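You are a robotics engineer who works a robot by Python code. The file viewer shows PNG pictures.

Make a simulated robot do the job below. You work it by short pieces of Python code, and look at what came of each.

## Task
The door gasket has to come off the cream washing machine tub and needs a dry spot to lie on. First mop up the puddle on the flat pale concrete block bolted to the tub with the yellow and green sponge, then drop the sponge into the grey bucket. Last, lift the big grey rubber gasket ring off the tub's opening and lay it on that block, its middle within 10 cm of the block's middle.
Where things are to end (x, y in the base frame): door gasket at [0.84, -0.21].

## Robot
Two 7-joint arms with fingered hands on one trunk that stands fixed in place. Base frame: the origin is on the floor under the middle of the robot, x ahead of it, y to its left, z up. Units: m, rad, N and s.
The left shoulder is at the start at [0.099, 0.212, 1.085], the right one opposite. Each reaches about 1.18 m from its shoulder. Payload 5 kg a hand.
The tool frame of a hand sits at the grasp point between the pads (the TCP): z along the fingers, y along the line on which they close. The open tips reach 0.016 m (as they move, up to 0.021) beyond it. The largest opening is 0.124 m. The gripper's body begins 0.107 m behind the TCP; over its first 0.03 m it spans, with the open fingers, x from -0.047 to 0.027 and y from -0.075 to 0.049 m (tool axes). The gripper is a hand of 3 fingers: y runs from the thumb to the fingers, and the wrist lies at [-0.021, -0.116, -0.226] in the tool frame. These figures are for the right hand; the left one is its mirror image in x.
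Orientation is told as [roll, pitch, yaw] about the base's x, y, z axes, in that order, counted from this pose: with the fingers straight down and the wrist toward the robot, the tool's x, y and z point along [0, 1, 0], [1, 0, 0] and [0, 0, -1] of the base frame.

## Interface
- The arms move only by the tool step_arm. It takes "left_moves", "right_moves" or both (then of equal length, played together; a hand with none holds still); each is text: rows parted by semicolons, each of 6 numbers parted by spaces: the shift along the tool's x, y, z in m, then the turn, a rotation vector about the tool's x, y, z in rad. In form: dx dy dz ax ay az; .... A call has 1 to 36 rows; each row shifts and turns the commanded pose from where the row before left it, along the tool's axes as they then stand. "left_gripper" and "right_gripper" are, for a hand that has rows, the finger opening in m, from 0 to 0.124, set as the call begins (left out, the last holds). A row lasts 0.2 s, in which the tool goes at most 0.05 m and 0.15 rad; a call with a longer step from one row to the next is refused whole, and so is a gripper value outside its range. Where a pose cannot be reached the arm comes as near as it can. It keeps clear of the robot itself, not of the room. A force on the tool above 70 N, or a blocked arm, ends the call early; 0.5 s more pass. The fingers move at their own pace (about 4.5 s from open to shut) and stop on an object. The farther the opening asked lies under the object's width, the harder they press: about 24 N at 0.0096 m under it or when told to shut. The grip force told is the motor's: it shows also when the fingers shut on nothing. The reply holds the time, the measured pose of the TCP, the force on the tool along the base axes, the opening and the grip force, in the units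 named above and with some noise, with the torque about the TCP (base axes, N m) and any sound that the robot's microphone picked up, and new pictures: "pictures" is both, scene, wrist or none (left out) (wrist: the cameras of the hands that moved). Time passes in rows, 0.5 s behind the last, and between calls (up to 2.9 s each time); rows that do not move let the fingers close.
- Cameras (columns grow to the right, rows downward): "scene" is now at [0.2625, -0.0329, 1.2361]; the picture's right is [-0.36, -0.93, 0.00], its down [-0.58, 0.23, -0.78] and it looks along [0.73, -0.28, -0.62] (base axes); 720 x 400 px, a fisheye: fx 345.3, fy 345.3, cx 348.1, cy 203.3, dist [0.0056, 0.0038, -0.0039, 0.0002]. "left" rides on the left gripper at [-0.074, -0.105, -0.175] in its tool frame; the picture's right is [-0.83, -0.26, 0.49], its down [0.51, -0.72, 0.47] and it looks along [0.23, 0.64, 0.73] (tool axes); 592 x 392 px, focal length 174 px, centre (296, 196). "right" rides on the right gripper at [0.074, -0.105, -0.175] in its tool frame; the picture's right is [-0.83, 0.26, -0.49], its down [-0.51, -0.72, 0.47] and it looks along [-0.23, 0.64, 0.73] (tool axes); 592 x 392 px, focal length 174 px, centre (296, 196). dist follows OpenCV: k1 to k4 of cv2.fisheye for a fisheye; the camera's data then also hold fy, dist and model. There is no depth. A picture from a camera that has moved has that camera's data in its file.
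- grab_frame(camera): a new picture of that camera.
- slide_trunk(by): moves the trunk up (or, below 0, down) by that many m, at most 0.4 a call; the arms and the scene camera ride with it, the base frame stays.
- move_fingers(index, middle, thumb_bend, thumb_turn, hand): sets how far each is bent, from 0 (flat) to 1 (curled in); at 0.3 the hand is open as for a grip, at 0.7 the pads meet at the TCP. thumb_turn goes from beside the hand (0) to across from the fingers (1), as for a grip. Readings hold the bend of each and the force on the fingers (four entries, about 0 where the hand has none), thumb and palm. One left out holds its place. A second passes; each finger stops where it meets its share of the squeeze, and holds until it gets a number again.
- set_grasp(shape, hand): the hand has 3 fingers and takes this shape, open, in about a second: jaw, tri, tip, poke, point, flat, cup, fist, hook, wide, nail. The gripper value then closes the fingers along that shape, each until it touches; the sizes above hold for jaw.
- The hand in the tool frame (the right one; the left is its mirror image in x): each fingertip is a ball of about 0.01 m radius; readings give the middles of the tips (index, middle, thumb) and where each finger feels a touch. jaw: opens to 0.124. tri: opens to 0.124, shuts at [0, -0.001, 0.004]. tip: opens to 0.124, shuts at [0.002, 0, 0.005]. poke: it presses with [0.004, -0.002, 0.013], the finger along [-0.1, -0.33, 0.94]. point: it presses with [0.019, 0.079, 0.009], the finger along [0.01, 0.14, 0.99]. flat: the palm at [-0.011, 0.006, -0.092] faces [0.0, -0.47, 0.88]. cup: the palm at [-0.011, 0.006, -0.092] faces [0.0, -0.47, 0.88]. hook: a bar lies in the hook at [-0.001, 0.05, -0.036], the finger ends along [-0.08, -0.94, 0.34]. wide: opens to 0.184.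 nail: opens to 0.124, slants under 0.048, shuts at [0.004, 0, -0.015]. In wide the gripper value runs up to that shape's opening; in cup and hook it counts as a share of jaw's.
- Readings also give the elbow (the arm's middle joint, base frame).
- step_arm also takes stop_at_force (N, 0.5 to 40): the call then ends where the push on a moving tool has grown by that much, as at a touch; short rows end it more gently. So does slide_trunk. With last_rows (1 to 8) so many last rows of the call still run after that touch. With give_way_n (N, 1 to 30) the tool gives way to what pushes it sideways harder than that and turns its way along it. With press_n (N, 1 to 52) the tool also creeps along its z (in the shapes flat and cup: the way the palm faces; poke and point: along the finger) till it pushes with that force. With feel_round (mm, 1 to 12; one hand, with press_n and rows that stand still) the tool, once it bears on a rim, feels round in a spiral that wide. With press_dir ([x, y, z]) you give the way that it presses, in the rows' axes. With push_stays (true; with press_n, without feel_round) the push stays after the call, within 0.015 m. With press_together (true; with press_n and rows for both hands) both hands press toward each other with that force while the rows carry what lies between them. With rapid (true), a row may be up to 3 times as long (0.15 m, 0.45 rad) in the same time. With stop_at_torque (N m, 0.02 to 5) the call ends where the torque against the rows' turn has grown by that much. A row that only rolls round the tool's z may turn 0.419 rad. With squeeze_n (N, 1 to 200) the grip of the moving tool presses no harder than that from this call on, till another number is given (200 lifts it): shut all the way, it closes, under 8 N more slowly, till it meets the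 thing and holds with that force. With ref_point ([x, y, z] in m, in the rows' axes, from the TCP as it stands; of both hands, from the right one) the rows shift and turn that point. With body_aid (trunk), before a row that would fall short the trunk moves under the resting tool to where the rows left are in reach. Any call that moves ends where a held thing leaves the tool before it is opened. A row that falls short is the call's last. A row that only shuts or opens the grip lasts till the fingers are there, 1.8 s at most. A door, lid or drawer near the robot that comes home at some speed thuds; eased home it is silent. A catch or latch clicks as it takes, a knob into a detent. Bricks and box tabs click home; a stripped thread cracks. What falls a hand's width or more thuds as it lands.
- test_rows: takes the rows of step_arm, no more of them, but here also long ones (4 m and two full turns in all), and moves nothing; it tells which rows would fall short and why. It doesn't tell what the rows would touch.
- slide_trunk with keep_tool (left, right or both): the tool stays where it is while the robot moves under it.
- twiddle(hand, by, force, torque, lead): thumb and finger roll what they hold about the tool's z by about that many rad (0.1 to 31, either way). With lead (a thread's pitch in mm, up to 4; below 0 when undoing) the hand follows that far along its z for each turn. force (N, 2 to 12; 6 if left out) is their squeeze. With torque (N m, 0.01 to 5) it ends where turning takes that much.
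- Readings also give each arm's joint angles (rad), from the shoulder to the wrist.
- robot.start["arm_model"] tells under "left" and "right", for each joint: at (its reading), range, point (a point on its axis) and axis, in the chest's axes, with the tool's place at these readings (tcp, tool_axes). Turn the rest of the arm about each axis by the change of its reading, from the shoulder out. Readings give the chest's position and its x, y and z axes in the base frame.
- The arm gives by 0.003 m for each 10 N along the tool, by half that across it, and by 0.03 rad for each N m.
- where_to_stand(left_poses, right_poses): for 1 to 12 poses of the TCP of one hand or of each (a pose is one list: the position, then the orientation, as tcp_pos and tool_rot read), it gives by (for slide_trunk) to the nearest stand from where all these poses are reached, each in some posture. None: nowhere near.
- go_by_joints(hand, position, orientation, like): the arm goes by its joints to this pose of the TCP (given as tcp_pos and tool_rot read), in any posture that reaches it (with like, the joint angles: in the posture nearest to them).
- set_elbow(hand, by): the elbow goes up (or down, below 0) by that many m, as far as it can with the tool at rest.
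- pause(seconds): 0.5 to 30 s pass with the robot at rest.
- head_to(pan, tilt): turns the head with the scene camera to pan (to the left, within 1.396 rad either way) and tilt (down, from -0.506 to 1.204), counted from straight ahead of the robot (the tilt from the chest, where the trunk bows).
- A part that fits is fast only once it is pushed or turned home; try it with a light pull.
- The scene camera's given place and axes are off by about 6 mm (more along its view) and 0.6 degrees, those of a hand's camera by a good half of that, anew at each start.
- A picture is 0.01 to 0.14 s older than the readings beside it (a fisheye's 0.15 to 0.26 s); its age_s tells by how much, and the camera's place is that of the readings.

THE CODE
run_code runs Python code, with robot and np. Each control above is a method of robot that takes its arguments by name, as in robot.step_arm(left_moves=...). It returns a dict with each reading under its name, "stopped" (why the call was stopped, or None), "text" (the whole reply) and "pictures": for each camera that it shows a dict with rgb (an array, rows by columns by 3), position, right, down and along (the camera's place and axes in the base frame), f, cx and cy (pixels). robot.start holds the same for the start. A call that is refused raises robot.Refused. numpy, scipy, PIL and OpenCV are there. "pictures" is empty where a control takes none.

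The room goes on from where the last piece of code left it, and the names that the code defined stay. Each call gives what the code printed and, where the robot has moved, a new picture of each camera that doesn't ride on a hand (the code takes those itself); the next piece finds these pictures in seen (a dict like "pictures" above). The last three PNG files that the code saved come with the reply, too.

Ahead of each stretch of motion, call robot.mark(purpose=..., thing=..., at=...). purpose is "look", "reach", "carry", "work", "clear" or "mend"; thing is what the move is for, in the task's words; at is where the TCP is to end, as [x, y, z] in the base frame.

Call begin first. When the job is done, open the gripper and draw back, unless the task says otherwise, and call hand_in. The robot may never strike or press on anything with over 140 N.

Request:
begin()

```text
The code runs in /workdir/runs/start0.
t: 0.0
left_tcp_pos: [0.7666, 0.0901, 1.1732]
left_tool_rot: [0.0, 0.0, -0.001]
left_ft_force: [-0.4, 0.5, -0.3]
left_moment: [-0.02, -0.03, 0.0]
left_width: 0.1236
left_finger_force: 0.0
left_shape: jaw
left_bend: [0.3, 0.3, 0.3, 0.97]
left_finger forces: [0.0, 0.0, 0.0, 0.1, 0.0, 0.0]
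left_fingertips: [[-0.0095, 0.0714, 0.0036], [0.0155, 0.0709, 0.0052], [0.0001, -0.0716, 0.0021]]
left_joint angles: [2.173, 0.49, -0.806, 1.761, 1.012, -2.011, 0.909]
left_elbow: [0.5344, 0.4132, 1.096]
right_tcp_pos: [0.5381, -0.4476, 1.1347]
right_tool_rot: [0.0, -0.001, 0.0]
right_ft_force: [0.3, 0.1, 0.1]
right_moment: [-0.02, -0.02, 0.01]
right_width: 0.1235
right_finger_force: 0.0
right_shape: jaw
right_bend: [0.3, 0.3, 0.3, 0.97]
right_finger forces: [0.0, 0.0, 0.0, 0.1, 0.0, 0.1]
right_fingertips: [[0.0096, 0.0715, 0.0052], [-0.0163, 0.0716, 0.005], [0.0005, -0.0718, 0.0013]]
right_joint angles: [1.152, 2.1, -0.15, 2.162, 1.892, -1.061, 0.501]
right_elbow: [0.0118, -0.6328, 1.3055]
trunk travel left (down, up): [-0.274, 0.289]
chest position: [0.0833, 0.0008, 1.0966]
chest axes: [[0.8069, 0.0, -0.5907], [0.0, 1.0, 0.0], [0.5907, 0.0, 0.8069]]
head pan, tilt: [-0.372, 0.672]
at 0 s; pictures: scene
```

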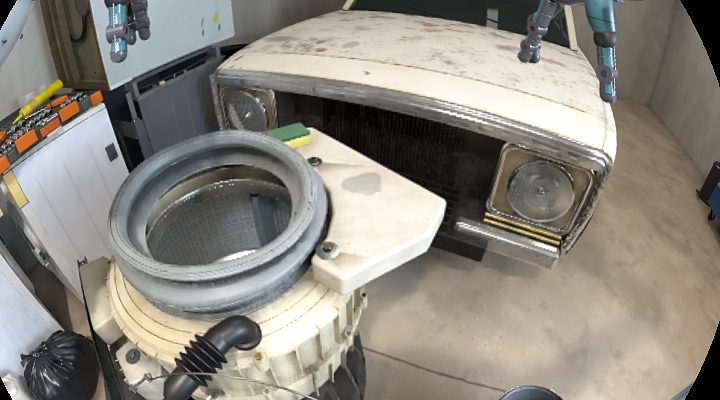

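```python
from PIL import Image
import cv2, json
print(robot.start.keys())
print(robot.start['text'])
P={}
for c in ['scene','left','right']:
    r=robot.grab_frame(camera=c)
    p=r['pictures'][c]; P[c]=p
    print(c,{k:v for k,v in p.items() if k!='rgb'})
    im=Image.fromarray(p['rgb']); im=im.resize((im.width*2,im.height*2),Image.LANCZOS); im.save(c+'0.png')
print(json.dumps(robot.start['arm_model']))
```

```text
dict_keys(['stopped', 'text', 't', 'left_tcp_pos', 'left_tool_rot', 'left_ft_force', 'left_moment', 'left_width', 'left_finger_force', 'left_shape', 'left_bend', 'left_finger forces', 'left_fingertips', 'left_joint angles', 'left_elbow', 'right_tcp_pos', 'right_tool_rot', 'right_ft_force', 'right_moment', 'right_width', 'right_finger_force', 'right_shape', 'right_bend', 'right_finger forces', 'right_fingertips', 'right_joint angles', 'right_elbow', 'trunk travel left (down, up)', 'chest position', 'chest axes', 'head pan, tilt', 'pictures', 'arm_model'])
t: 0.0
left_tcp_pos: [0.7666, 0.0901, 1.1732]
left_tool_rot: [0.0, 0.0, -0.001]
left_ft_force: [-0.4, 0.5, -0.3]
left_moment: [-0.02, -0.03, 0.0]
left_width: 0.1236
left_finger_force: 0.0
left_shape: jaw
left_bend: [0.3, 0.3, 0.3, 0.97]
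left_finger forces: [0.0, 0.0, 0.0, 0.1, 0.0, 0.0]
left_fingertips: [[-0.0095, 0.0714, 0.0036], [0.0155, 0.0709, 0.0052], [0.0001, -0.0716, 0.0021]]
left_joint angles: [2.173, 0.49, -0.806, 1.761, 1.012, -2.011, 0.909]
left_elbow: [0.5344, 0.4132, 1.096]
right_tcp_pos: [0.5381, -0.4476, 1.1347]
right_tool_rot: [0.0, -0.001, 0.0]
right_ft_force: [0.3, 0.1, 0.1]
right_moment: [-0.02, -0.02, 0.01]
right_width: 0.1235
right_finger_force: 0.0
right_shape: jaw
right_bend: [0.3, 0.3, 0.3, 0.97]
right_finger forces: [0.0, 0.0, 0.0, 0.1, 0.0, 0.1]
right_fingertips: [[0.0096, 0.0715, 0.0052], [-0.0163, 0.0716, 0.005], [0.0005, -0.0718, 0.0013]]
right_joint angles: [1.152, 2.1, -0.15, 2.162, 1.892, -1.061, 0.501]
right_elbow: [0.0118, -0.6328, 1.3055]
trunk travel left (down, up): [-0.274, 0.289]
chest position: [0.0833, 0.0008, 1.0966]
chest axes: [[0.8069, 0.0, -0.5907], [0.0, 1.0, 0.0], [0.5907, 0.0, 0.8069]]
head pan, tilt: [-0.372, 0.672]
scene {'position': array([ 0.2625, -0.0329,  1.2361]), 'right': array([-0.3636, -0.9316,  0.    ]), 'down': array([-0.5802,  0.2264, -0.7824]), 'along': array([ 0.7289, -0.2845, -0.6228]), 'f': 345.3, 'cx': 348.1, 'cy': 203.3, 'fy': 345.3, 'dist': array([ 0.0056,  0.0038, -0.0039,  0.0002]), 'model': 'fisheye', 'age_s': 0.196}
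left {'position': array([0.6608, 0.0176, 1.348 ]), 'right': array([-0.26  , -0.8303, -0.493 ]), 'down': array([-0.7218,  0.5063, -0.4718]), 'along': array([ 0.6414,  0.2332, -0.731 ]), 'f': 174.1, 'cx': 296.0, 'cy': 196.0, 'age_s': 0.082}
right {'position': array([ 0.4341, -0.3752,  1.3094]), 'right': array([ 0.2617, -0.8305,  0.4918]), 'down': array([-0.7217, -0.5067, -0.4715]), 'along': array([ 0.6407, -0.2316, -0.732 ]), 'f': 174.1, 'cx': 296.0, 'cy': 196.0, 'age_s': 0.079}
{"left": {"at": [2.17241, 0.49044, -0.80687, 1.76016, 1.01142, -2.0101, 0.91001], "range": [[-1.15192, 2.96706], [-0.40143, 2.56563], [-2.56563, 2.56563], [0.03491, 2.51327], [-2.86234, 2.86234], [-2.00713, 2.00713], [-3.00197, 3.00197]], "point": [[0.02, 0.1279, 0.0], [0.02, 0.2117, 0.0], [0.1244, 0.2793, 0.0717], [0.3639, 0.4142, 0.2662], [0.354, 0.3256, 0.3816], [0.2802, 0.1111, 0.5783], [0.3328, 0.1111, 0.5624]], "axis": [[0.0, -1.0, 0.0], [-0.566, 0.0, 0.8244], [-0.7272, -0.471, -0.4993], [0.6774, -0.6102, -0.4109], [0.246, 0.7143, -0.6552], [-0.2282, -0.6142, -0.7554], [-0.9572, -0.0002, 0.2894]], "slides": [false, false, false, false, false, false, false], "tcp": [0.5067, 0.0898, 0.4647], "tool_axes": [[-0.0004, 1.0, -0.0005], [0.8072, 0.0006, 0.5903], [0.5903, -0.0002, -0.8072]]}, "right": {"at": [1.15209, 2.09893, -0.15045, 2.16176, 1.89106, -1.06081, 0.50004], "range": [[-1.15192, 2.96706], [-0.40143, 2.56563], [-2.56563, 2.56563], [0.03491, 2.51327], [-2.86234, 2.86234], [-2.00713, 2.00713], [-3.00197, 3.00197]], "point": [[0.02, -0.128, 0.0], [0.02, -0.2117, 0.0], [-0.0461, -0.3357, 0.0294], [-0.1816, -0.6276, 0.1286], [-0.0876, -0.5958, 0.2354], [0.1191, -0.4701, 0.4132], [0.1718, -0.4701, 0.3973]], "axis": [[0.0, -1.0, 0.0], [-0.4066, 0.0, -0.9136], [-0.4605, -0.8637, 0.2049], [-0.7193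, 0.4983, 0.4841], [0.6885, 0.4186, 0.5922], [0.1387, -0.8776, 0.459], [0.9573, 0.0002, -0.289]], "slides": [false, false, false, false, false, false, false], "tcp": [0.3458, -0.4487, 0.2996], "tool_axes": [[-0.0002, 1.0, 0.0001], [0.8069, 0.0001, 0.5907], [0.5907, 0.0001, -0.8069]]}}
at 0 s; pictures: scene0.png, left0.png, right0.png
```

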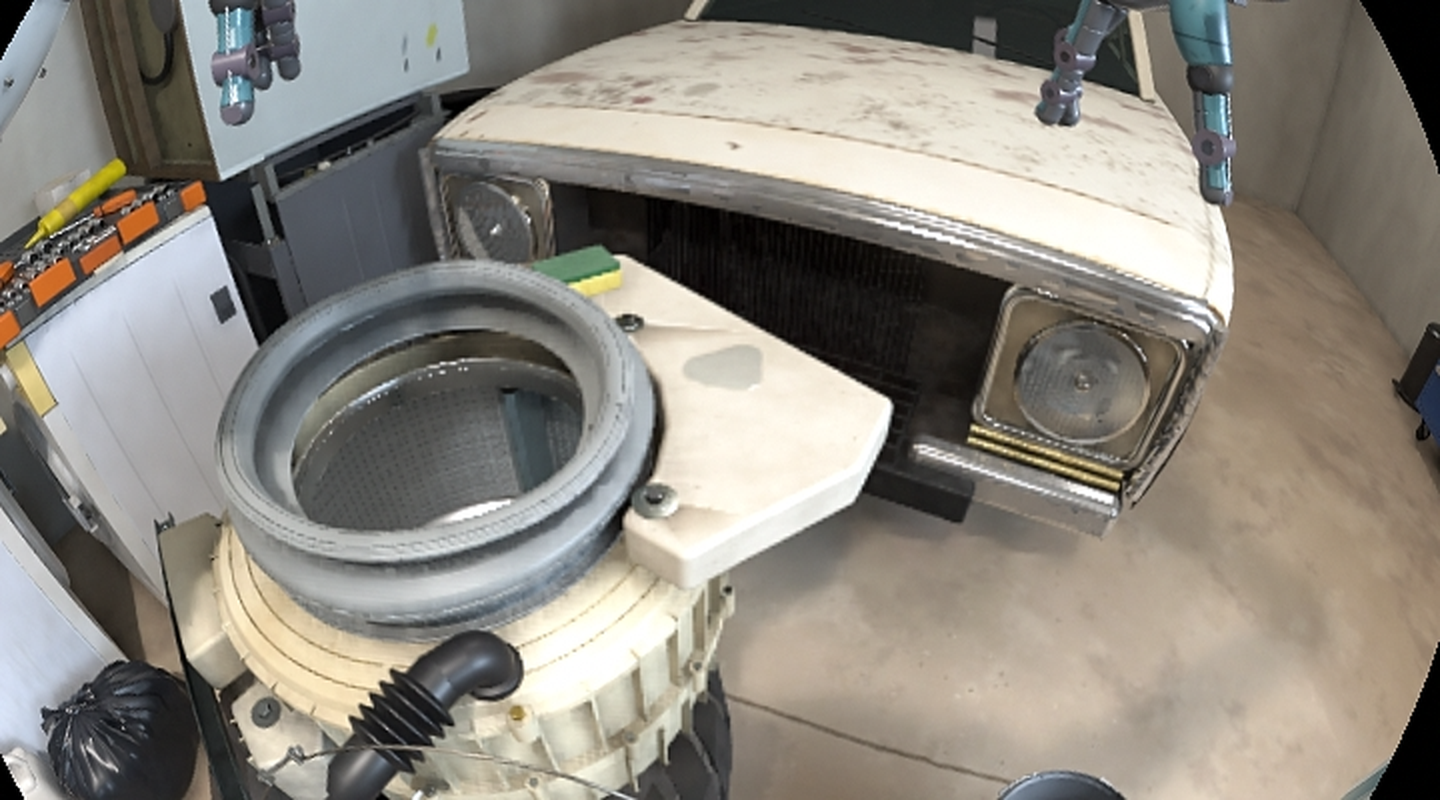

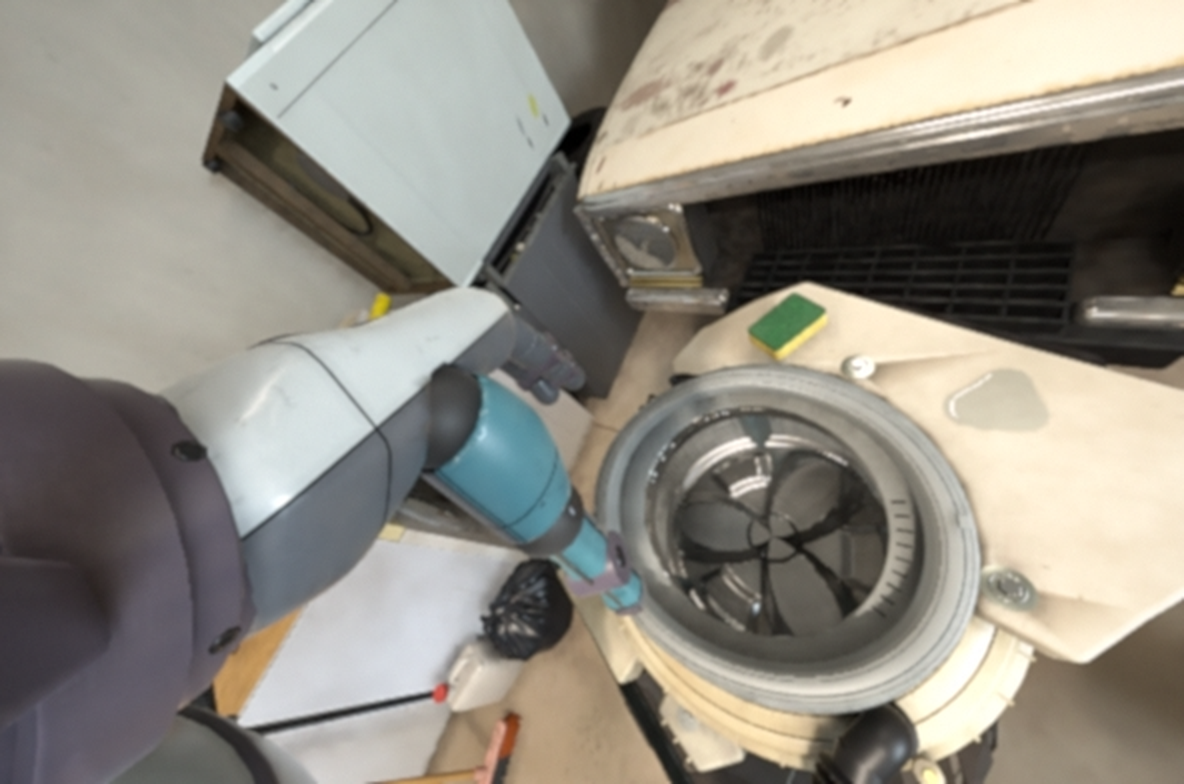

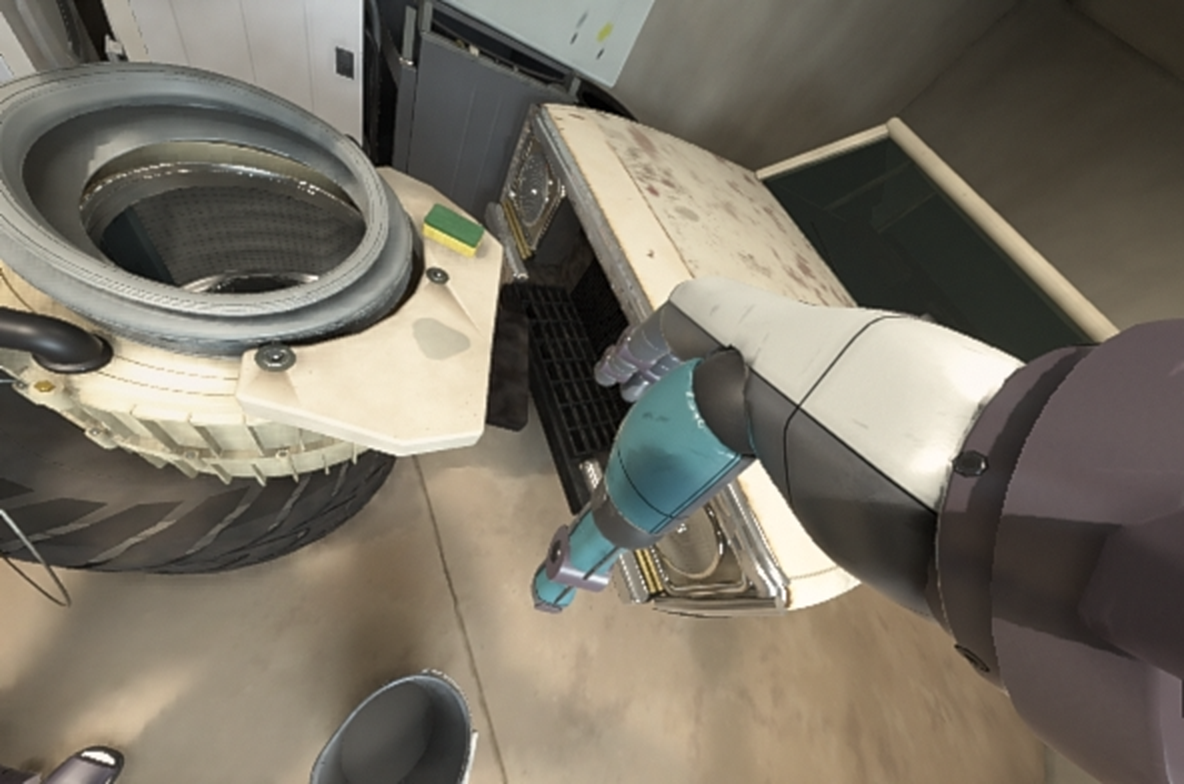

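```python
from scipy.spatial.transform import Rotation as Rot
from scipy.optimize import least_squares
from PIL import ImageDraw
def ray(p,u,v):
    x=(u-p['cx'])/p['f']; y=(v-p['cy'])/p.get('fy',p['f'])
    if p.get('model')=='fisheye':
        td=np.hypot(x,y); k=p['dist']; t=td
        for i in range(20):
            t=td/(1+k[0]*t**2+k[1]*t**4+k[2]*t**6+k[3]*t**8)
        s=np.sin(t)/max(td,1e-9); d=np.array([x*s,y*s,np.cos(t)])
    else: d=np.array([x,y,1.]); d/=np.linalg.norm(d)
    w=d[0]*np.array(p['right'])+d[1]*np.array(p['down'])+d[2]*np.array(p['along'])
    return np.array(p['position']),w/np.linalg.norm(w)
def proj(p,X):
    d=np.array(X)-p['position']; x,y,z=d@p['right'],d@p['down'],d@p['along']
    if p.get('model')=='fisheye':
        r=np.hypot(x,y); t=np.arctan2(r,z); k=p['dist']; td=t*(1+k[0]*t**2+k[1]*t**4+k[2]*t**6+k[3]*t**8)
        return np.array([p['cx']+p['f']*td*x/r,p['cy']+p['fy']*td*y/r]).T
    return np.array([p['cx']+p['f']*x/z,p['cy']+p['f']*y/z]).T
def onz(p,u,v,z):
    o,d=ray(p,u,v); return o+d*(z-o[2])/d[2]
def tri(obs):
    A=np.zeros((3,3)); b=np.zeros(3)
    for p,u,v in obs:
        o,d=ray(p,u,v); M=np.eye(3)-np.outer(d,d); A+=M; b+=M@o
    X=np.linalg.solve(A,b)
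    return X.round(4),[(proj(p,X)-[u,v]).round(1).tolist() for p,u,v in obs]
def crop(p,box,s,name,pts=None,step=20):
    im=Image.fromarray(p['rgb'] if isinstance(p,dict) else p).crop(box); im=im.resize((im.width*s,im.height*s),Image.BICUBIC)
    d=ImageDraw.Draw(im)
    for u in range((box[0]//step+1)*step,box[2],step):
        x=(u-box[0]+.5)*s; d.line([x,0,x,8],fill='red'); d.text((x+2,8),str(u),fill='red')
        for v in range((box[1]//step+1)*step,box[3],step):
            y=(v-box[1]+.5)*s; d.ellipse([x-1,y-1,x+1,y+1],fill='red')
    for v in range((box[1]//step+1)*step,box[3],step):
        y=(v-box[1]+.5)*s; d.line([0,y,8,y],fill='red'); d.text((10,y-4),str(v),fill='red')
    if pts is not None:
        for u,v in pts:
            x=(u-box[0]+.5)*s;y=(v-box[1]+.5)*s; d.ellipse([x-2,y-2,x+2,y+2],fill='blue')
    im.save(name)
def avg(c,n=6):
    ps=[robot.grab_frame(camera=c)['pictures'][c] for i in range(n)]
    p=dict(ps[-1]); p['rgb']=np.mean([q['rgb'].astype(float) for q in ps],0).round().astype(np.uint8)
    for k in ['position','right','down','along']: p[k]=np.mean([q[k] for q in ps],0)
    return p
P={c:avg(c) for c in ['scene','left','right']}
crop(P['scene'],(250,110,460,310),5,'a.png')
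crop(P['left'],(330,130,592,340),5,'b.png')
crop(P['right'],(100,70,280,240),6,'c.png')
```

```text
at 0 s; pictures: a.png, b.png, c.png
```

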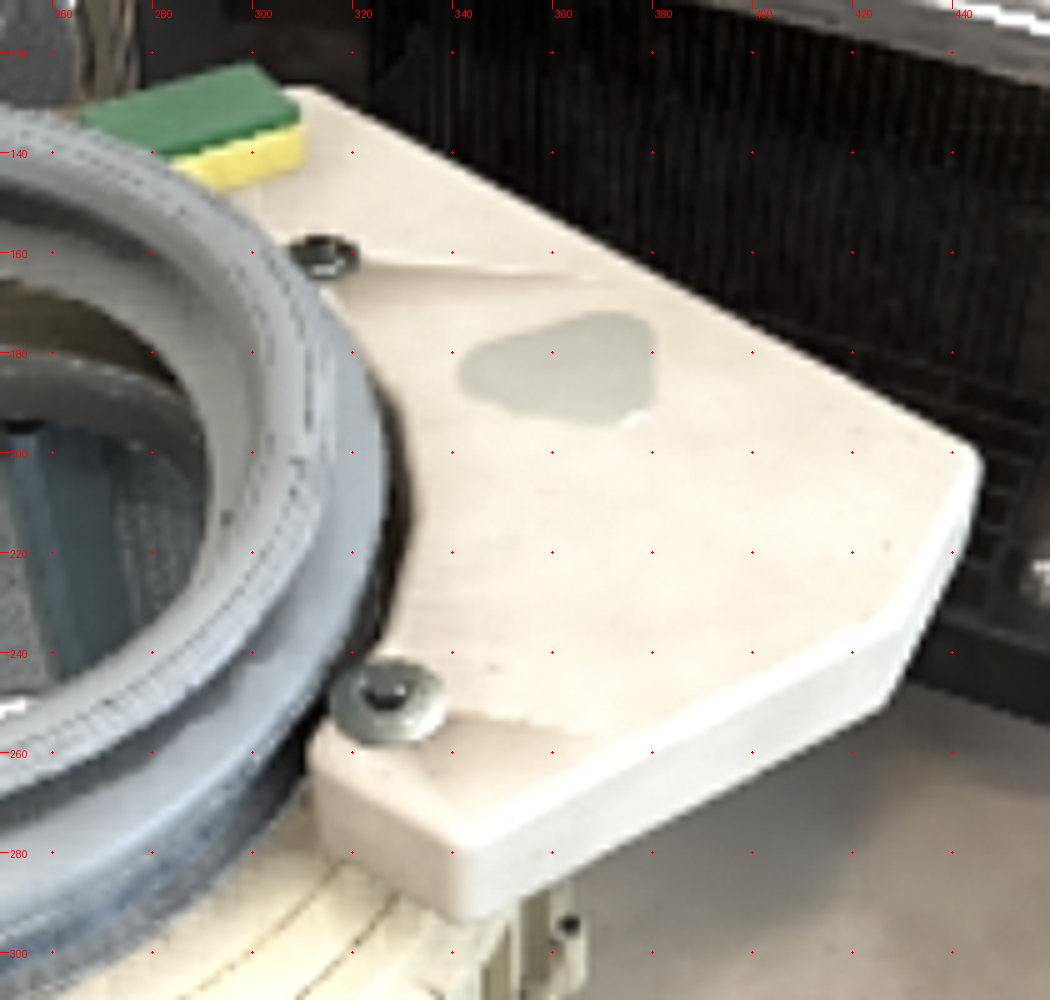

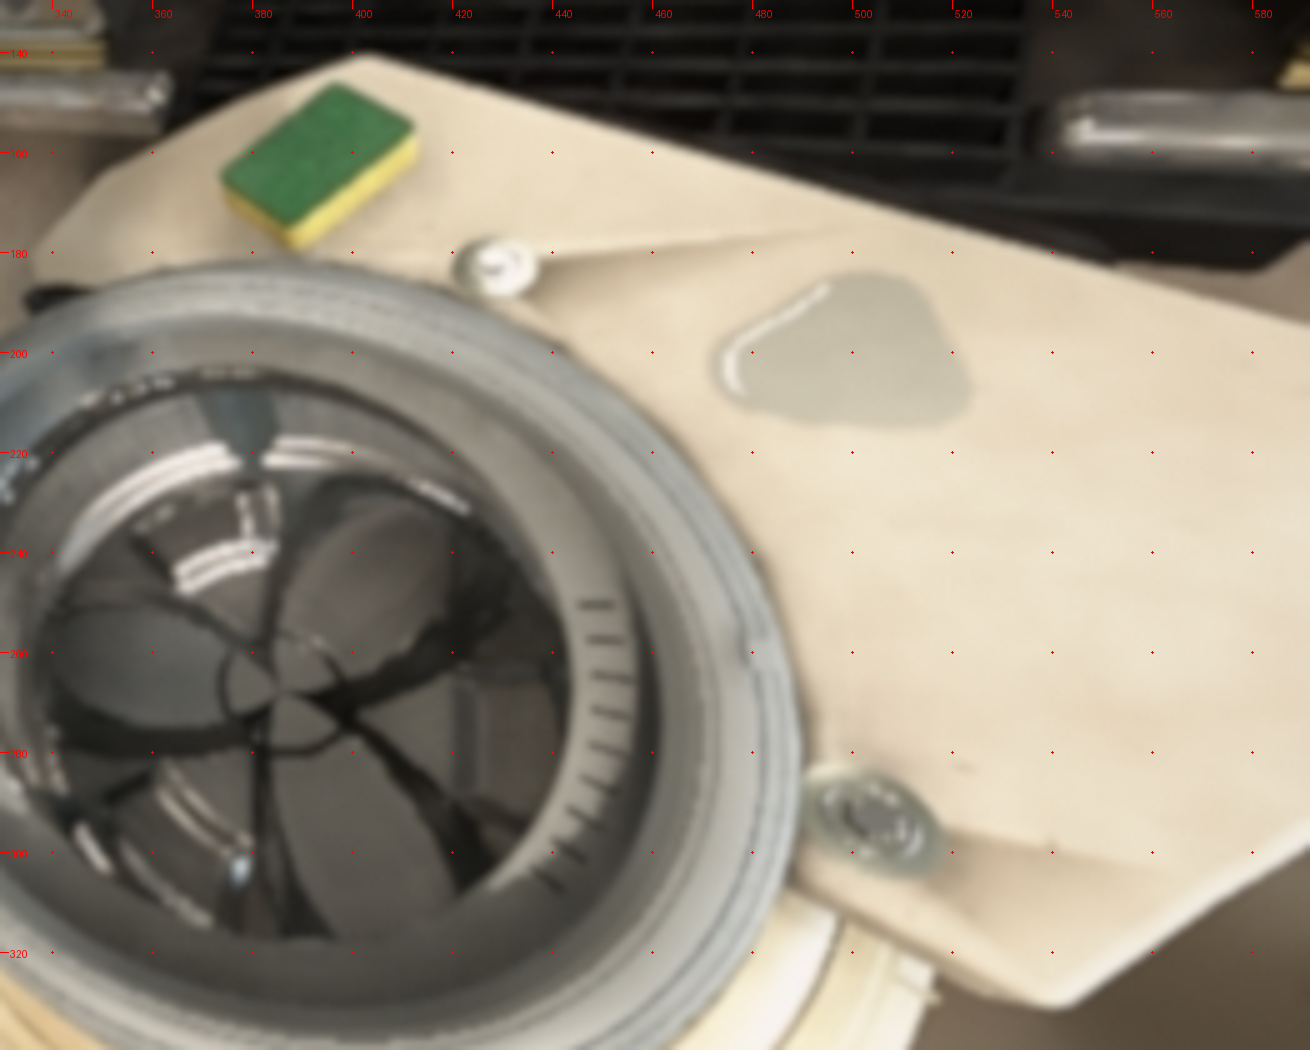

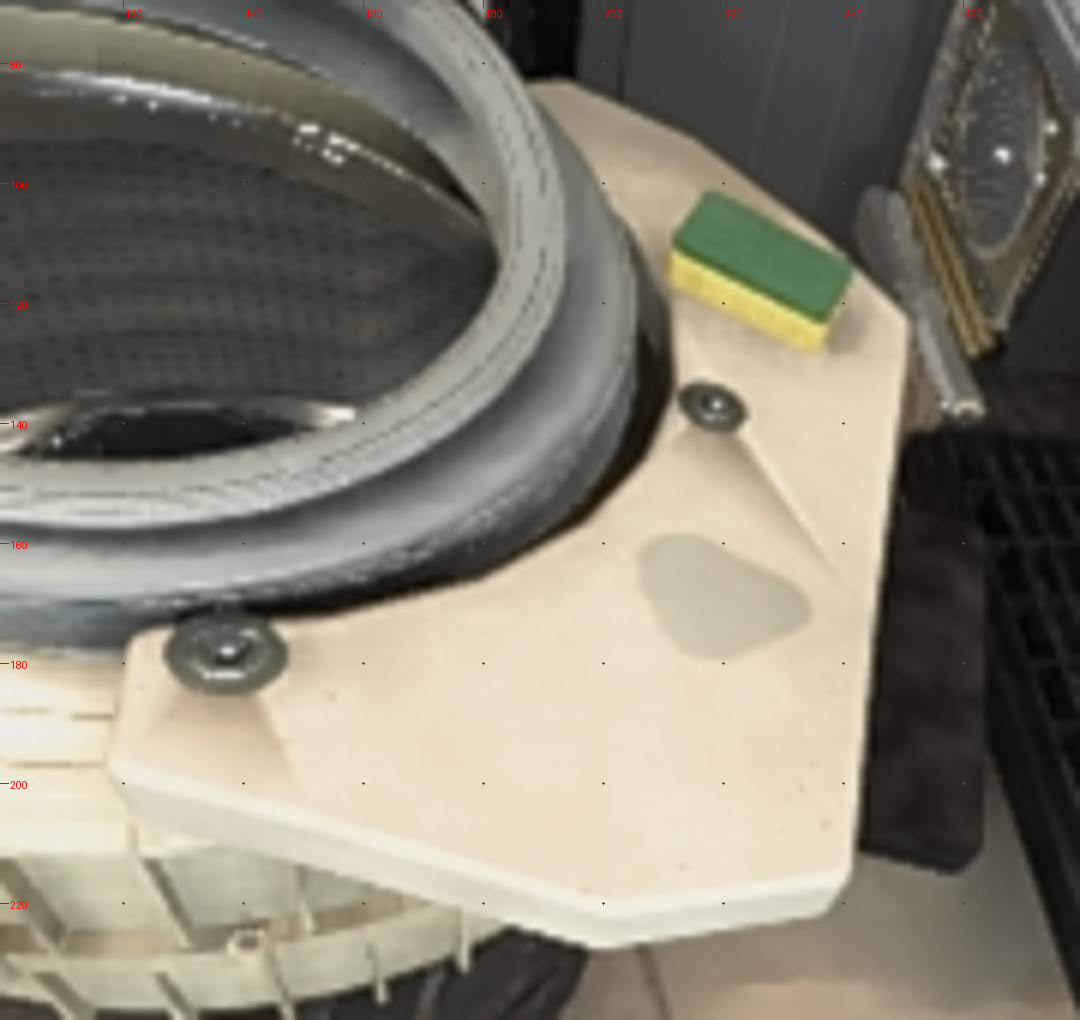

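```python
S,L,R=P['scene'],P['left'],P['right']
def a(x,y): return (S,250+x/5-.5,110+y/5-.5)
def b(x,y): return (L,330+x/5-.5,130+y/5-.5)
def c(x,y): return (R,100+x/6-.5,70+y/6-.5)
F={'bolt1':[a(388,700),b(872,825),c(226,654)],
'bolt2':[a(323,257),b(497,268),c(712,406)],
'sp_far_l':[a(250,62),b(338,80),c(853,264)],
'sp_far_r':[a(302,108),b(416,124),c(826,313)],
'sp_near_l':[a(80,113),b(219,177),c(712,187)],
'sp_near_r':[b(290,226),c(671,240)],
'blk_far':[a(318,88),b(372,55),c(908,320)],
'blk_near':[a(465,848),b(1062,1005),c(112,768)],
'blk_r1':[a(978,452),c(846,878)],
'blk_r2':[a(893,620),c(603,910)],
'spot':[a(493,667),b(965,767),c(331,696)],
'spot2':[a(887,546),c(684,866)],
'pud':[a(570,370),b(850,360),c(715,595)]}
for k,v in F.items(): print(k,*tri(v))
crop(S,(90,110,350,340),5,'a.png')
crop(L,(280,165,510,380),5,'b.png')
crop(R,(0,15,230,200),5,'c.png')
```

```text
bolt1 [ 0.6333 -0.1368  0.836 ] [[-2.7, 0.2], [2.7, 1.0], [1.5, 0.3]]
bolt2 [ 0.8929 -0.1929  0.8395] [[-2.5, 0.7], [1.9, 0.3], [1.1, -0.2]]
sp_far_l [ 1.0362 -0.1994  0.871 ] [[-2.1, 0.7], [1.6, 0.2], [1.0, -0.4]]
sp_far_r [ 0.9806 -0.2098  0.8693] [[-2.5, 0.5], [1.8, 0.0], [1.0, -0.0]]
sp_near_l [ 1.0217 -0.1107  0.8682] [[-1.8, 0.6], [1.3, -0.1], [0.7, -0.2]]
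sp_near_r [ 0.9663 -0.1186  0.8629] [[0.0, 1.0], [0.7, -0.4]]
blk_far [ 1.0631 -0.2387  0.8385] [[-2.8, 0.1], [1.8, 0.7], [1.3, -0.0]]
blk_near [ 0.5759 -0.1416  0.8285] [[-2.8, -1.3], [2.0, 1.9], [1.7, 1.2]]
blk_r1 [ 0.6677 -0.3882  0.8426] [[-0.7, -0.6], [-0.0, 0.6]]
blk_r2 [ 0.6035 -0.3095  0.84  ] [[-1.1, -1.0], [-0.1, 1.1]]
spot [ 0.639  -0.1744  0.8329] [[-3.1, -0.1], [3.1, 1.6], [1.8, 0.5]]
spot2 [ 0.6355 -0.3259  0.8423] [[-1.2, -1.1], [-0.1, 1.1]]
pud [ 0.7787 -0.2619  0.8379] [[-2.6, -0.1], [2.2, 0.9], [1.3, 0.3]]
at 0 s; pictures: a.png, b.png, c.png
```

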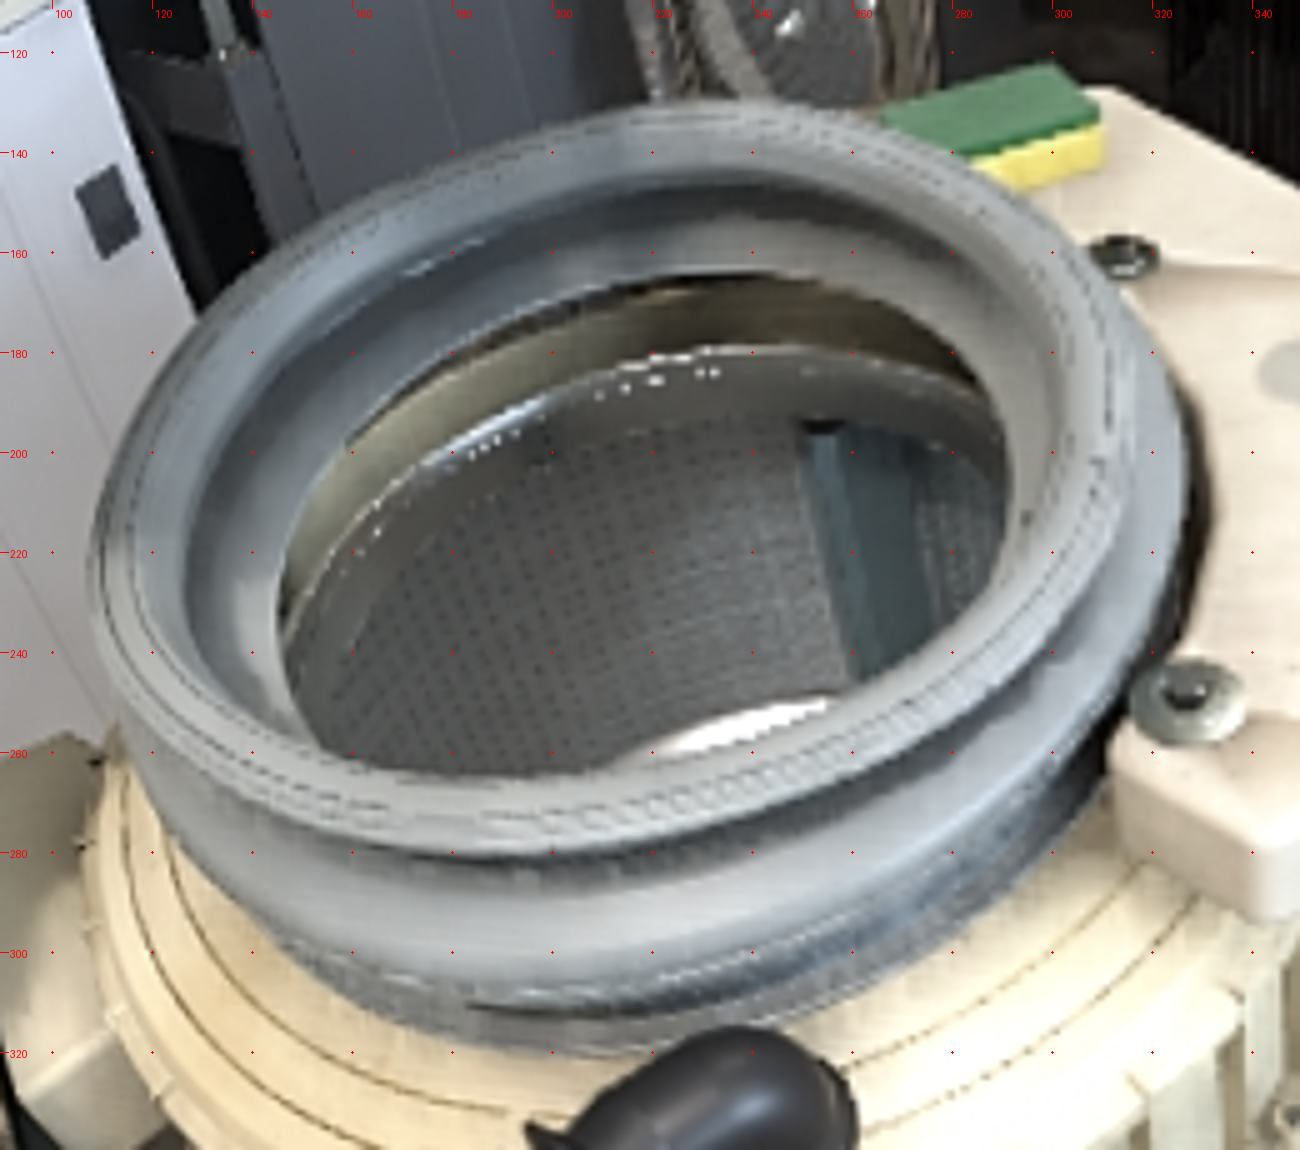

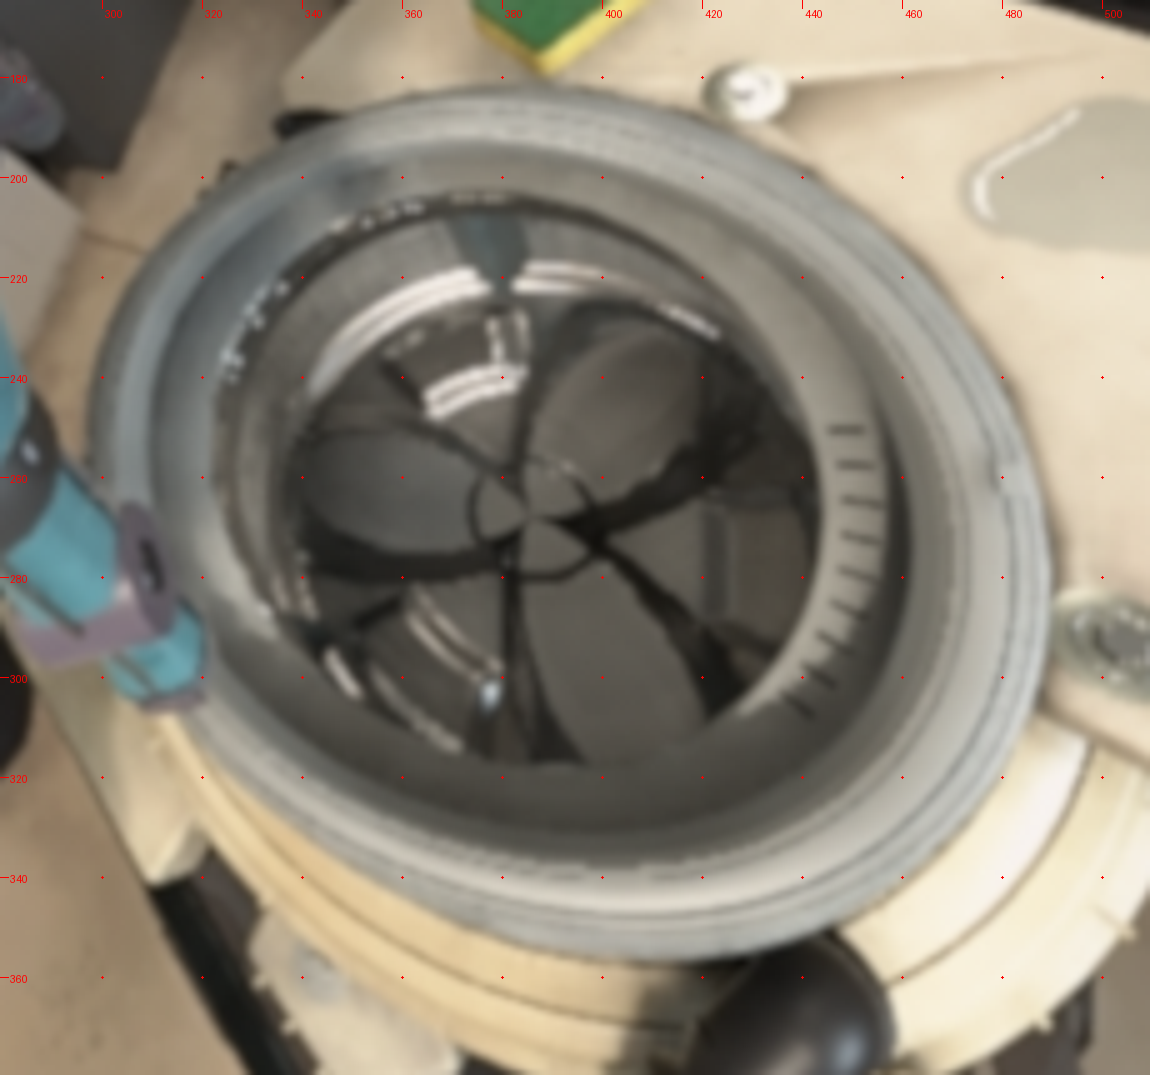

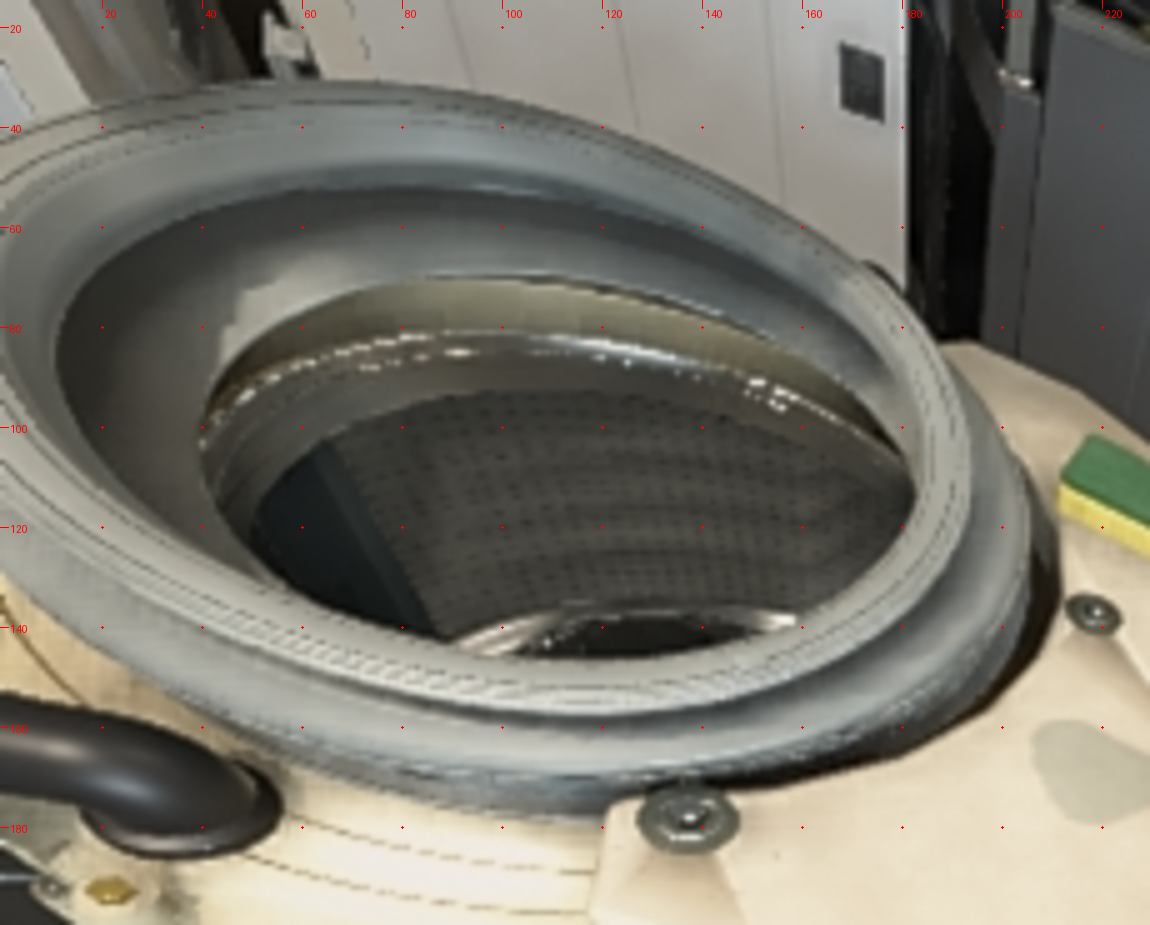

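```python
def adj(p,x):
    q=dict(p); Rm=Rot.from_rotvec(x[3:6]).as_matrix()
    B=np.array([p['right'],p['down'],p['along']]).T
    B2=B@Rm
    q['position']=p['position']+B@x[:3]; q['right'],q['down'],q['along']=B2.T
    return q
cams=[S,L,R]
def ci(p): return [i for i,q in enumerate(cams) if q is p][0]
names=list(F)
X0=np.array([tri(F[k])[0] for k in names])
def res(x):
    C=[adj(cams[i],x[6*i:6*i+6]) for i in range(3)]
    X=x[18:].reshape(-1,3); r=[]
    for k,Xi in zip(names,X):
        for p,u,v in F[k]: r+=list((proj(C[ci(p)],Xi)-[u,v])/0.5)
    sig=np.array([.004,.004,.007,.007,.007,.007]+[.002,.002,.004,.005,.005,.005]*2)
    return np.r_[r,x[:18]/sig]
s=least_squares(res,np.r_[np.zeros(18),X0.ravel()],loss='soft_l1')
print(s.x[:18].reshape(3,6).round(4)); 
XX=dict(zip(names,s.x[18:].reshape(-1,3)))
for k in names: print(k,XX[k].round(4))
print(np.abs(s.fun).max())
CAL={n:s.x[6*i:6*i+6] for i,n in enumerate(['scene','left','right'])}
S2,L2,R2=[adj(P[n],CAL[n]) for n in ['scene','left','right']]
def a2(x,y): return (S2,90+x/5-.5,110+y/5-.5)
def b2(x,y): return (L2,280+x/5-.5,165+y/5-.5)
def c2(x,y): return (R2,0+x/5-.5,15+y/5-.5)
def fitc(obs,x0=[.72,.03,.9,.17],tilt=False):
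    def f(x):
        n=np.array([x[4],x[5],1.]) if tilt else np.array([0,0,1.])
        r=[]
        for p,u,v in obs:
            o,d=ray(p,u,v); t=((x[:3]-o)@n)/(d@n); r.append(np.linalg.norm(o+t*d-x[:3])-x[3])
        return np.array(r)
    s=least_squares(f,list(x0)+([0,0] if tilt else [])); return s.x.round(4),(s.fun*1000).round(1)
outer=[a2(*q) for q in [(88,580),(125,430),(200,315),(320,218),(500,135),(700,99),(880,122),(1050,240),(1130,420),(1090,570),(900,745),(700,825),(500,857),(300,825),(150,725)]]+\
 [b2(*q) for q in [(88,420),(130,270),(250,160),(1052,600),(1010,780),(850,920),(660,962),(450,918),(280,810)]]+\
 [c2(*q) for q in [(100,103),(330,80),(600,122),(800,220),(920,330),(970,460),(900,610),(750,690),(570,716),(350,688),(150,605)]]
print(fitc(outer)); print(fitc(outer,tilt=True))
inner=[a2(*q) for q in [(185,560),(230,420),(400,275),(600,198),(760,183),(450,776),(650,755),(850,685),(960,610),(300,740)]]+\
 [b2(*q) for q in [(150,420),(190,290),(650,868),(850,800),(480,140)]]+\
 [c2(*q) for q in [(55,350),(150,235),(400,187),(650,230),(850,350),(915,490),(800,615),(600,658),(400,635),(200,555),(100,460)]]
print(fitc(inner)); print(fitc(inner,tilt=True))
lip=[a2(*q) for q in [(278,600),(345,445),(500,330),(730,272),(900,310),(990,410)]]+[b2(*q) for q in [(215,450),(320,240),(480,190),(700,275),(820,520),(750,700),(580,765),(400,725),(260,595)]]+[c2(*q) for q in [(198,450),(280,325),(480,275),(700,310),(850,395)]]
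print(fitc(lip)); print(fitc(lip,tilt=True))
```

```text
[[-0.0043 -0.0003  0.004  -0.0019 -0.0055 -0.001 ]
 [ 0.0003  0.0006 -0.0001 -0.0007  0.0012  0.0046]
 [ 0.0008  0.0001 -0.001   0.0025  0.0023 -0.0014]]
bolt1 [ 0.6339 -0.1341  0.8359]
bolt2 [ 0.8936 -0.1902  0.8389]
sp_far_l [ 1.0368 -0.1966  0.8703]
sp_far_r [ 0.9813 -0.2071  0.8684]
sp_near_l [ 1.0224 -0.1078  0.8672]
sp_near_r [ 0.9643 -0.119   0.865 ]
blk_far [ 1.0646 -0.2365  0.8368]
blk_near [ 0.576  -0.1392  0.8281]
blk_r1 [ 0.6776 -0.3881  0.8326]
blk_r2 [ 0.6104 -0.3078  0.8316]
spot [ 0.6398 -0.1716  0.8323]
spot2 [ 0.6434 -0.3246  0.8333]
pud [ 0.7791 -0.2591  0.8373]
1.7079280267662398
(array([0.7842, 0.0322, 0.9062, 0.1984]), array([ -6.3,  -3.9,   9. ,  19.2,  25.8,  20. ,   0. , -22.9,  -5.3,
        10.2,  18.3,  16.7,  13.6,   5.7,  -3.2,  -0.3,   5.2,  -7.6,
        -7.7,  -6.6,  -9.5, -12.3, -16. , -18.4, -22.3,  -7.8,  11.6,
         1.6, -17.1, -29.5, -11.5,   9.8,  19.4,  17.2,   4.7]))
(array([ 0.7753,  0.0334,  0.9013,  0.1849, -0.1442, -0.0227]), array([  6.5,   4.2,   4.6,   1.4,   0.1,   2.8,   2.4,  -4.6,   2.1,
         4.2,  -1. ,  -5.5,  -5.1,  -2.9,   1.6,   9.5,  12.2,   0.9,
         7.6,   6.8,   1.9,  -1.7,  -5.1,  -6.6,  -8.4,  -7.6,  -1.6,
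        -5.5,  -8.5, -10.1,  -4.5,   3.1,   6.4,   3.8,  -3.5]))
(array([0.7829, 0.0296, 0.8868, 0.1624]), array([  1.8,   7.7,  10.7,  12.9,   9.6,   2.5,   2.2,   5.8,   6.4,
         2.5,   8.7,  11.4,   0.4,   5.5,   0.4, -12.6, -19.3, -14. ,
        -5.5, -15.8, -21.5,  -9.4,   5.1,   7.7,   3.1,  -6.3]))
(array([ 0.7811,  0.0343,  0.884 ,  0.1567, -0.0784,  0.0199]), array([  6.2,  10.4,   3.9,   1.8,   2.7,  -7.2,  -8.1,  -0.1,   5.4,
        -2.5,  10.8,  12.3,   5.6,  12.7,   5.3,  -6.3,  -9.7, -10.6,
        -9.5, -14.5, -10.2,  -2.7,   4.4,   4.1,   0.7,  -5. ]))
(array([0.7948, 0.0285, 0.8507, 0.1401]), array([  3.5,   2. ,   3.9,   6.2,  -0.5,  -3.5,   1.3,  -0.6,  -1.2,
        -3.7,  -0.3,   4.4,   3.1,   2. ,   1.1,   0.6, -11.8,  -6.7,
         1.6,  -1.6]))
(array([ 0.7912,  0.0321,  0.8404,  0.1419, -0.1123,  0.0249]), array([ 4.3,  4.3, -0.6,  0.8,  1.8, -0.4,  0.5, -1.1,  0.5,  0. ,  0.2,
        1.6, -1.3, -1.7, -0.5, -0.4, -2.2, -1.2, -1.5, -3.1]))
at 0 s; pictures: none, as the robot has not moved
```

```python
def fite(obs,tilt=True):
    def f(x):
        n=np.array([x[6],x[7],1.]) if tilt else np.array([0,0,1.])
        r=[]
        for p,u,v in obs:
            o,d=ray(p,u,v); t=((x[:3]-o)@n)/(d@n); w=o+t*d-x[:3]; th=np.arctan2(w[1],w[0])
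            r.append(np.linalg.norm(w)-x[3]-x[4]*np.cos(2*th)-x[5]*np.sin(2*th))
        return np.array(r)
    s=least_squares(f,[.78,.03,.9,.17,0,0]+([0,0] if tilt else [])); return s.x.round(4),(s.fun*1000).round(1)
for o in (outer,inner,lip):
    print(fite(o)); print(fite(o,False))
def ortho(p,z,x0,x1,y0,y1,res=0.001):
    xs=np.arange(x1,x0,-res); ys=np.arange(y1,y0,-res)
    G=np.stack(np.meshgrid(xs,ys,indexing='ij'),-1).reshape(-1,2); G=np.c_[G,np.full(len(G),z)]
    uv=proj(p,G).reshape(len(xs),len(ys),2).astype(np.float32)
    im=Image.fromarray(cv2.remap(p['rgb'],uv[...,0],uv[...,1],cv2.INTER_CUBIC))
    d=ImageDraw.Draw(im)
    for x in np.arange(np.ceil(x0*20)/20,x1,.05):
        d.text((0,(x1-x)/res-5),'%.2f'%x,fill='red')
        for y in np.arange(np.ceil(y0*20)/20,y1,.05):
            u,v=(y1-y)/res,(x1-x)/res; d.ellipse([u-1,v-1,u+1,v+1],fill='red')
    for y in np.arange(np.ceil(y0*20)/20,y1,.05): d.text(((y1-y)/res-10,0),'%.2f'%y,fill='red')
    return im
ortho(L2,.836,.45,1.15,-.5,.35).save('a.png')
ortho(R2,.836,.45,1.15,-.5,.35).save('b.png')
ortho(S2,.836,.45,1.15,-.5,.35).save('c.png')
```

```text
(array([ 0.7765,  0.0393,  0.9002,  0.187 , -0.0033,  0.0092, -0.1461,
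        0.0473]), array([ 4.2,  1.4,  2.8,  0.7,  1.5,  5.4,  3.6, -7.1, -1.8,  1.2, -2.2,
       -5.1, -3.3, -1.1,  1.3, -1. ,  3.4, -0. , -1.7,  0. ,  1.2,  3.3,
        2.9, -1.2, -1.5, -5.7, -3.2, -4.8, -1.8, -0.9,  0.7,  4.1,  5. ,
        2.2, -2.6]))
(array([0.7861, 0.0348, 0.9049, 0.1956, 0.0101, 0.0099]), array([  8.3,   1.8,   4.6,   8.7,  16.7,  21. ,  14. ,  -4.5,  -2.4,
         4.4,   8.5,   8.5,  10.2,  10.2,   9.7,  -1.6,  -6.6, -18.1,
       -10.5, -14.3, -17.1, -14.6,  -9.4,  -4.3,  -8.5,  -5.9,   1.7,
        -8.8, -16.2, -12.5,  -0.2,   9.9,  13.2,   7.9,  -3.9]))
(array([ 0.7784,  0.0359,  0.8883,  0.1634, -0.006 ,  0.0144, -0.053 ,
        0.1448]), array([  1.6,  10.5,   6.3,   2.4,  -0.9,  -1.4,  -4.1,  -0.5,   1.1,
        -0.2,  -2.1,   3. ,   4.4,  -2.3,  11.5,   2.1,  -2.3,  -7.4,
       -11.1,  -9.3,  -4. ,  -0.5,   2.8,   0.7,   0.1,  -0.5]))
(array([0.7855, 0.0329, 0.8849, 0.1604, 0.0072, 0.0064]), array([ 10.1,   8.2,   3.2,   9.3,  14.5,   2.7,  -2.7,  -0.1,   2.6,
         8.5,   6.3,   2. ,  -0.8,   1.5,   6.3,  -5.8,  -8. , -12.5,
       -13.5, -17.7,  -9.1,  -3.3,   2.6,   2.3,  -0.8,  -5.9]))
(array([ 0.7908,  0.0333,  0.8415,  0.1417, -0.0011,  0.0014, -0.1113,
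        0.0497]), array([ 3.3,  3.9, -0.5,  0.5,  0.9, -0.9, -1.4, -0.3,  2.2, -0.2, -1. ,
        1.6, -0.1, -0.9, -1.5,  0.7, -1.7, -1.1, -1.5, -2. ]))
(array([7.949e-01, 2.900e-02, 8.496e-01, 1.408e-01, 2.800e-03, 7.000e-04]), array([ 5.6,  2.8,  2.3,  5.7,  2. , -0.8,  2.1, -3.7, -1.6, -0.7, -0.7,
        1.3,  0.2,  1.6,  3. , -0.8, -9.3, -5.1, -0.1, -3.7]))
at 0 s; pictures: a.png, b.png, c.png
```

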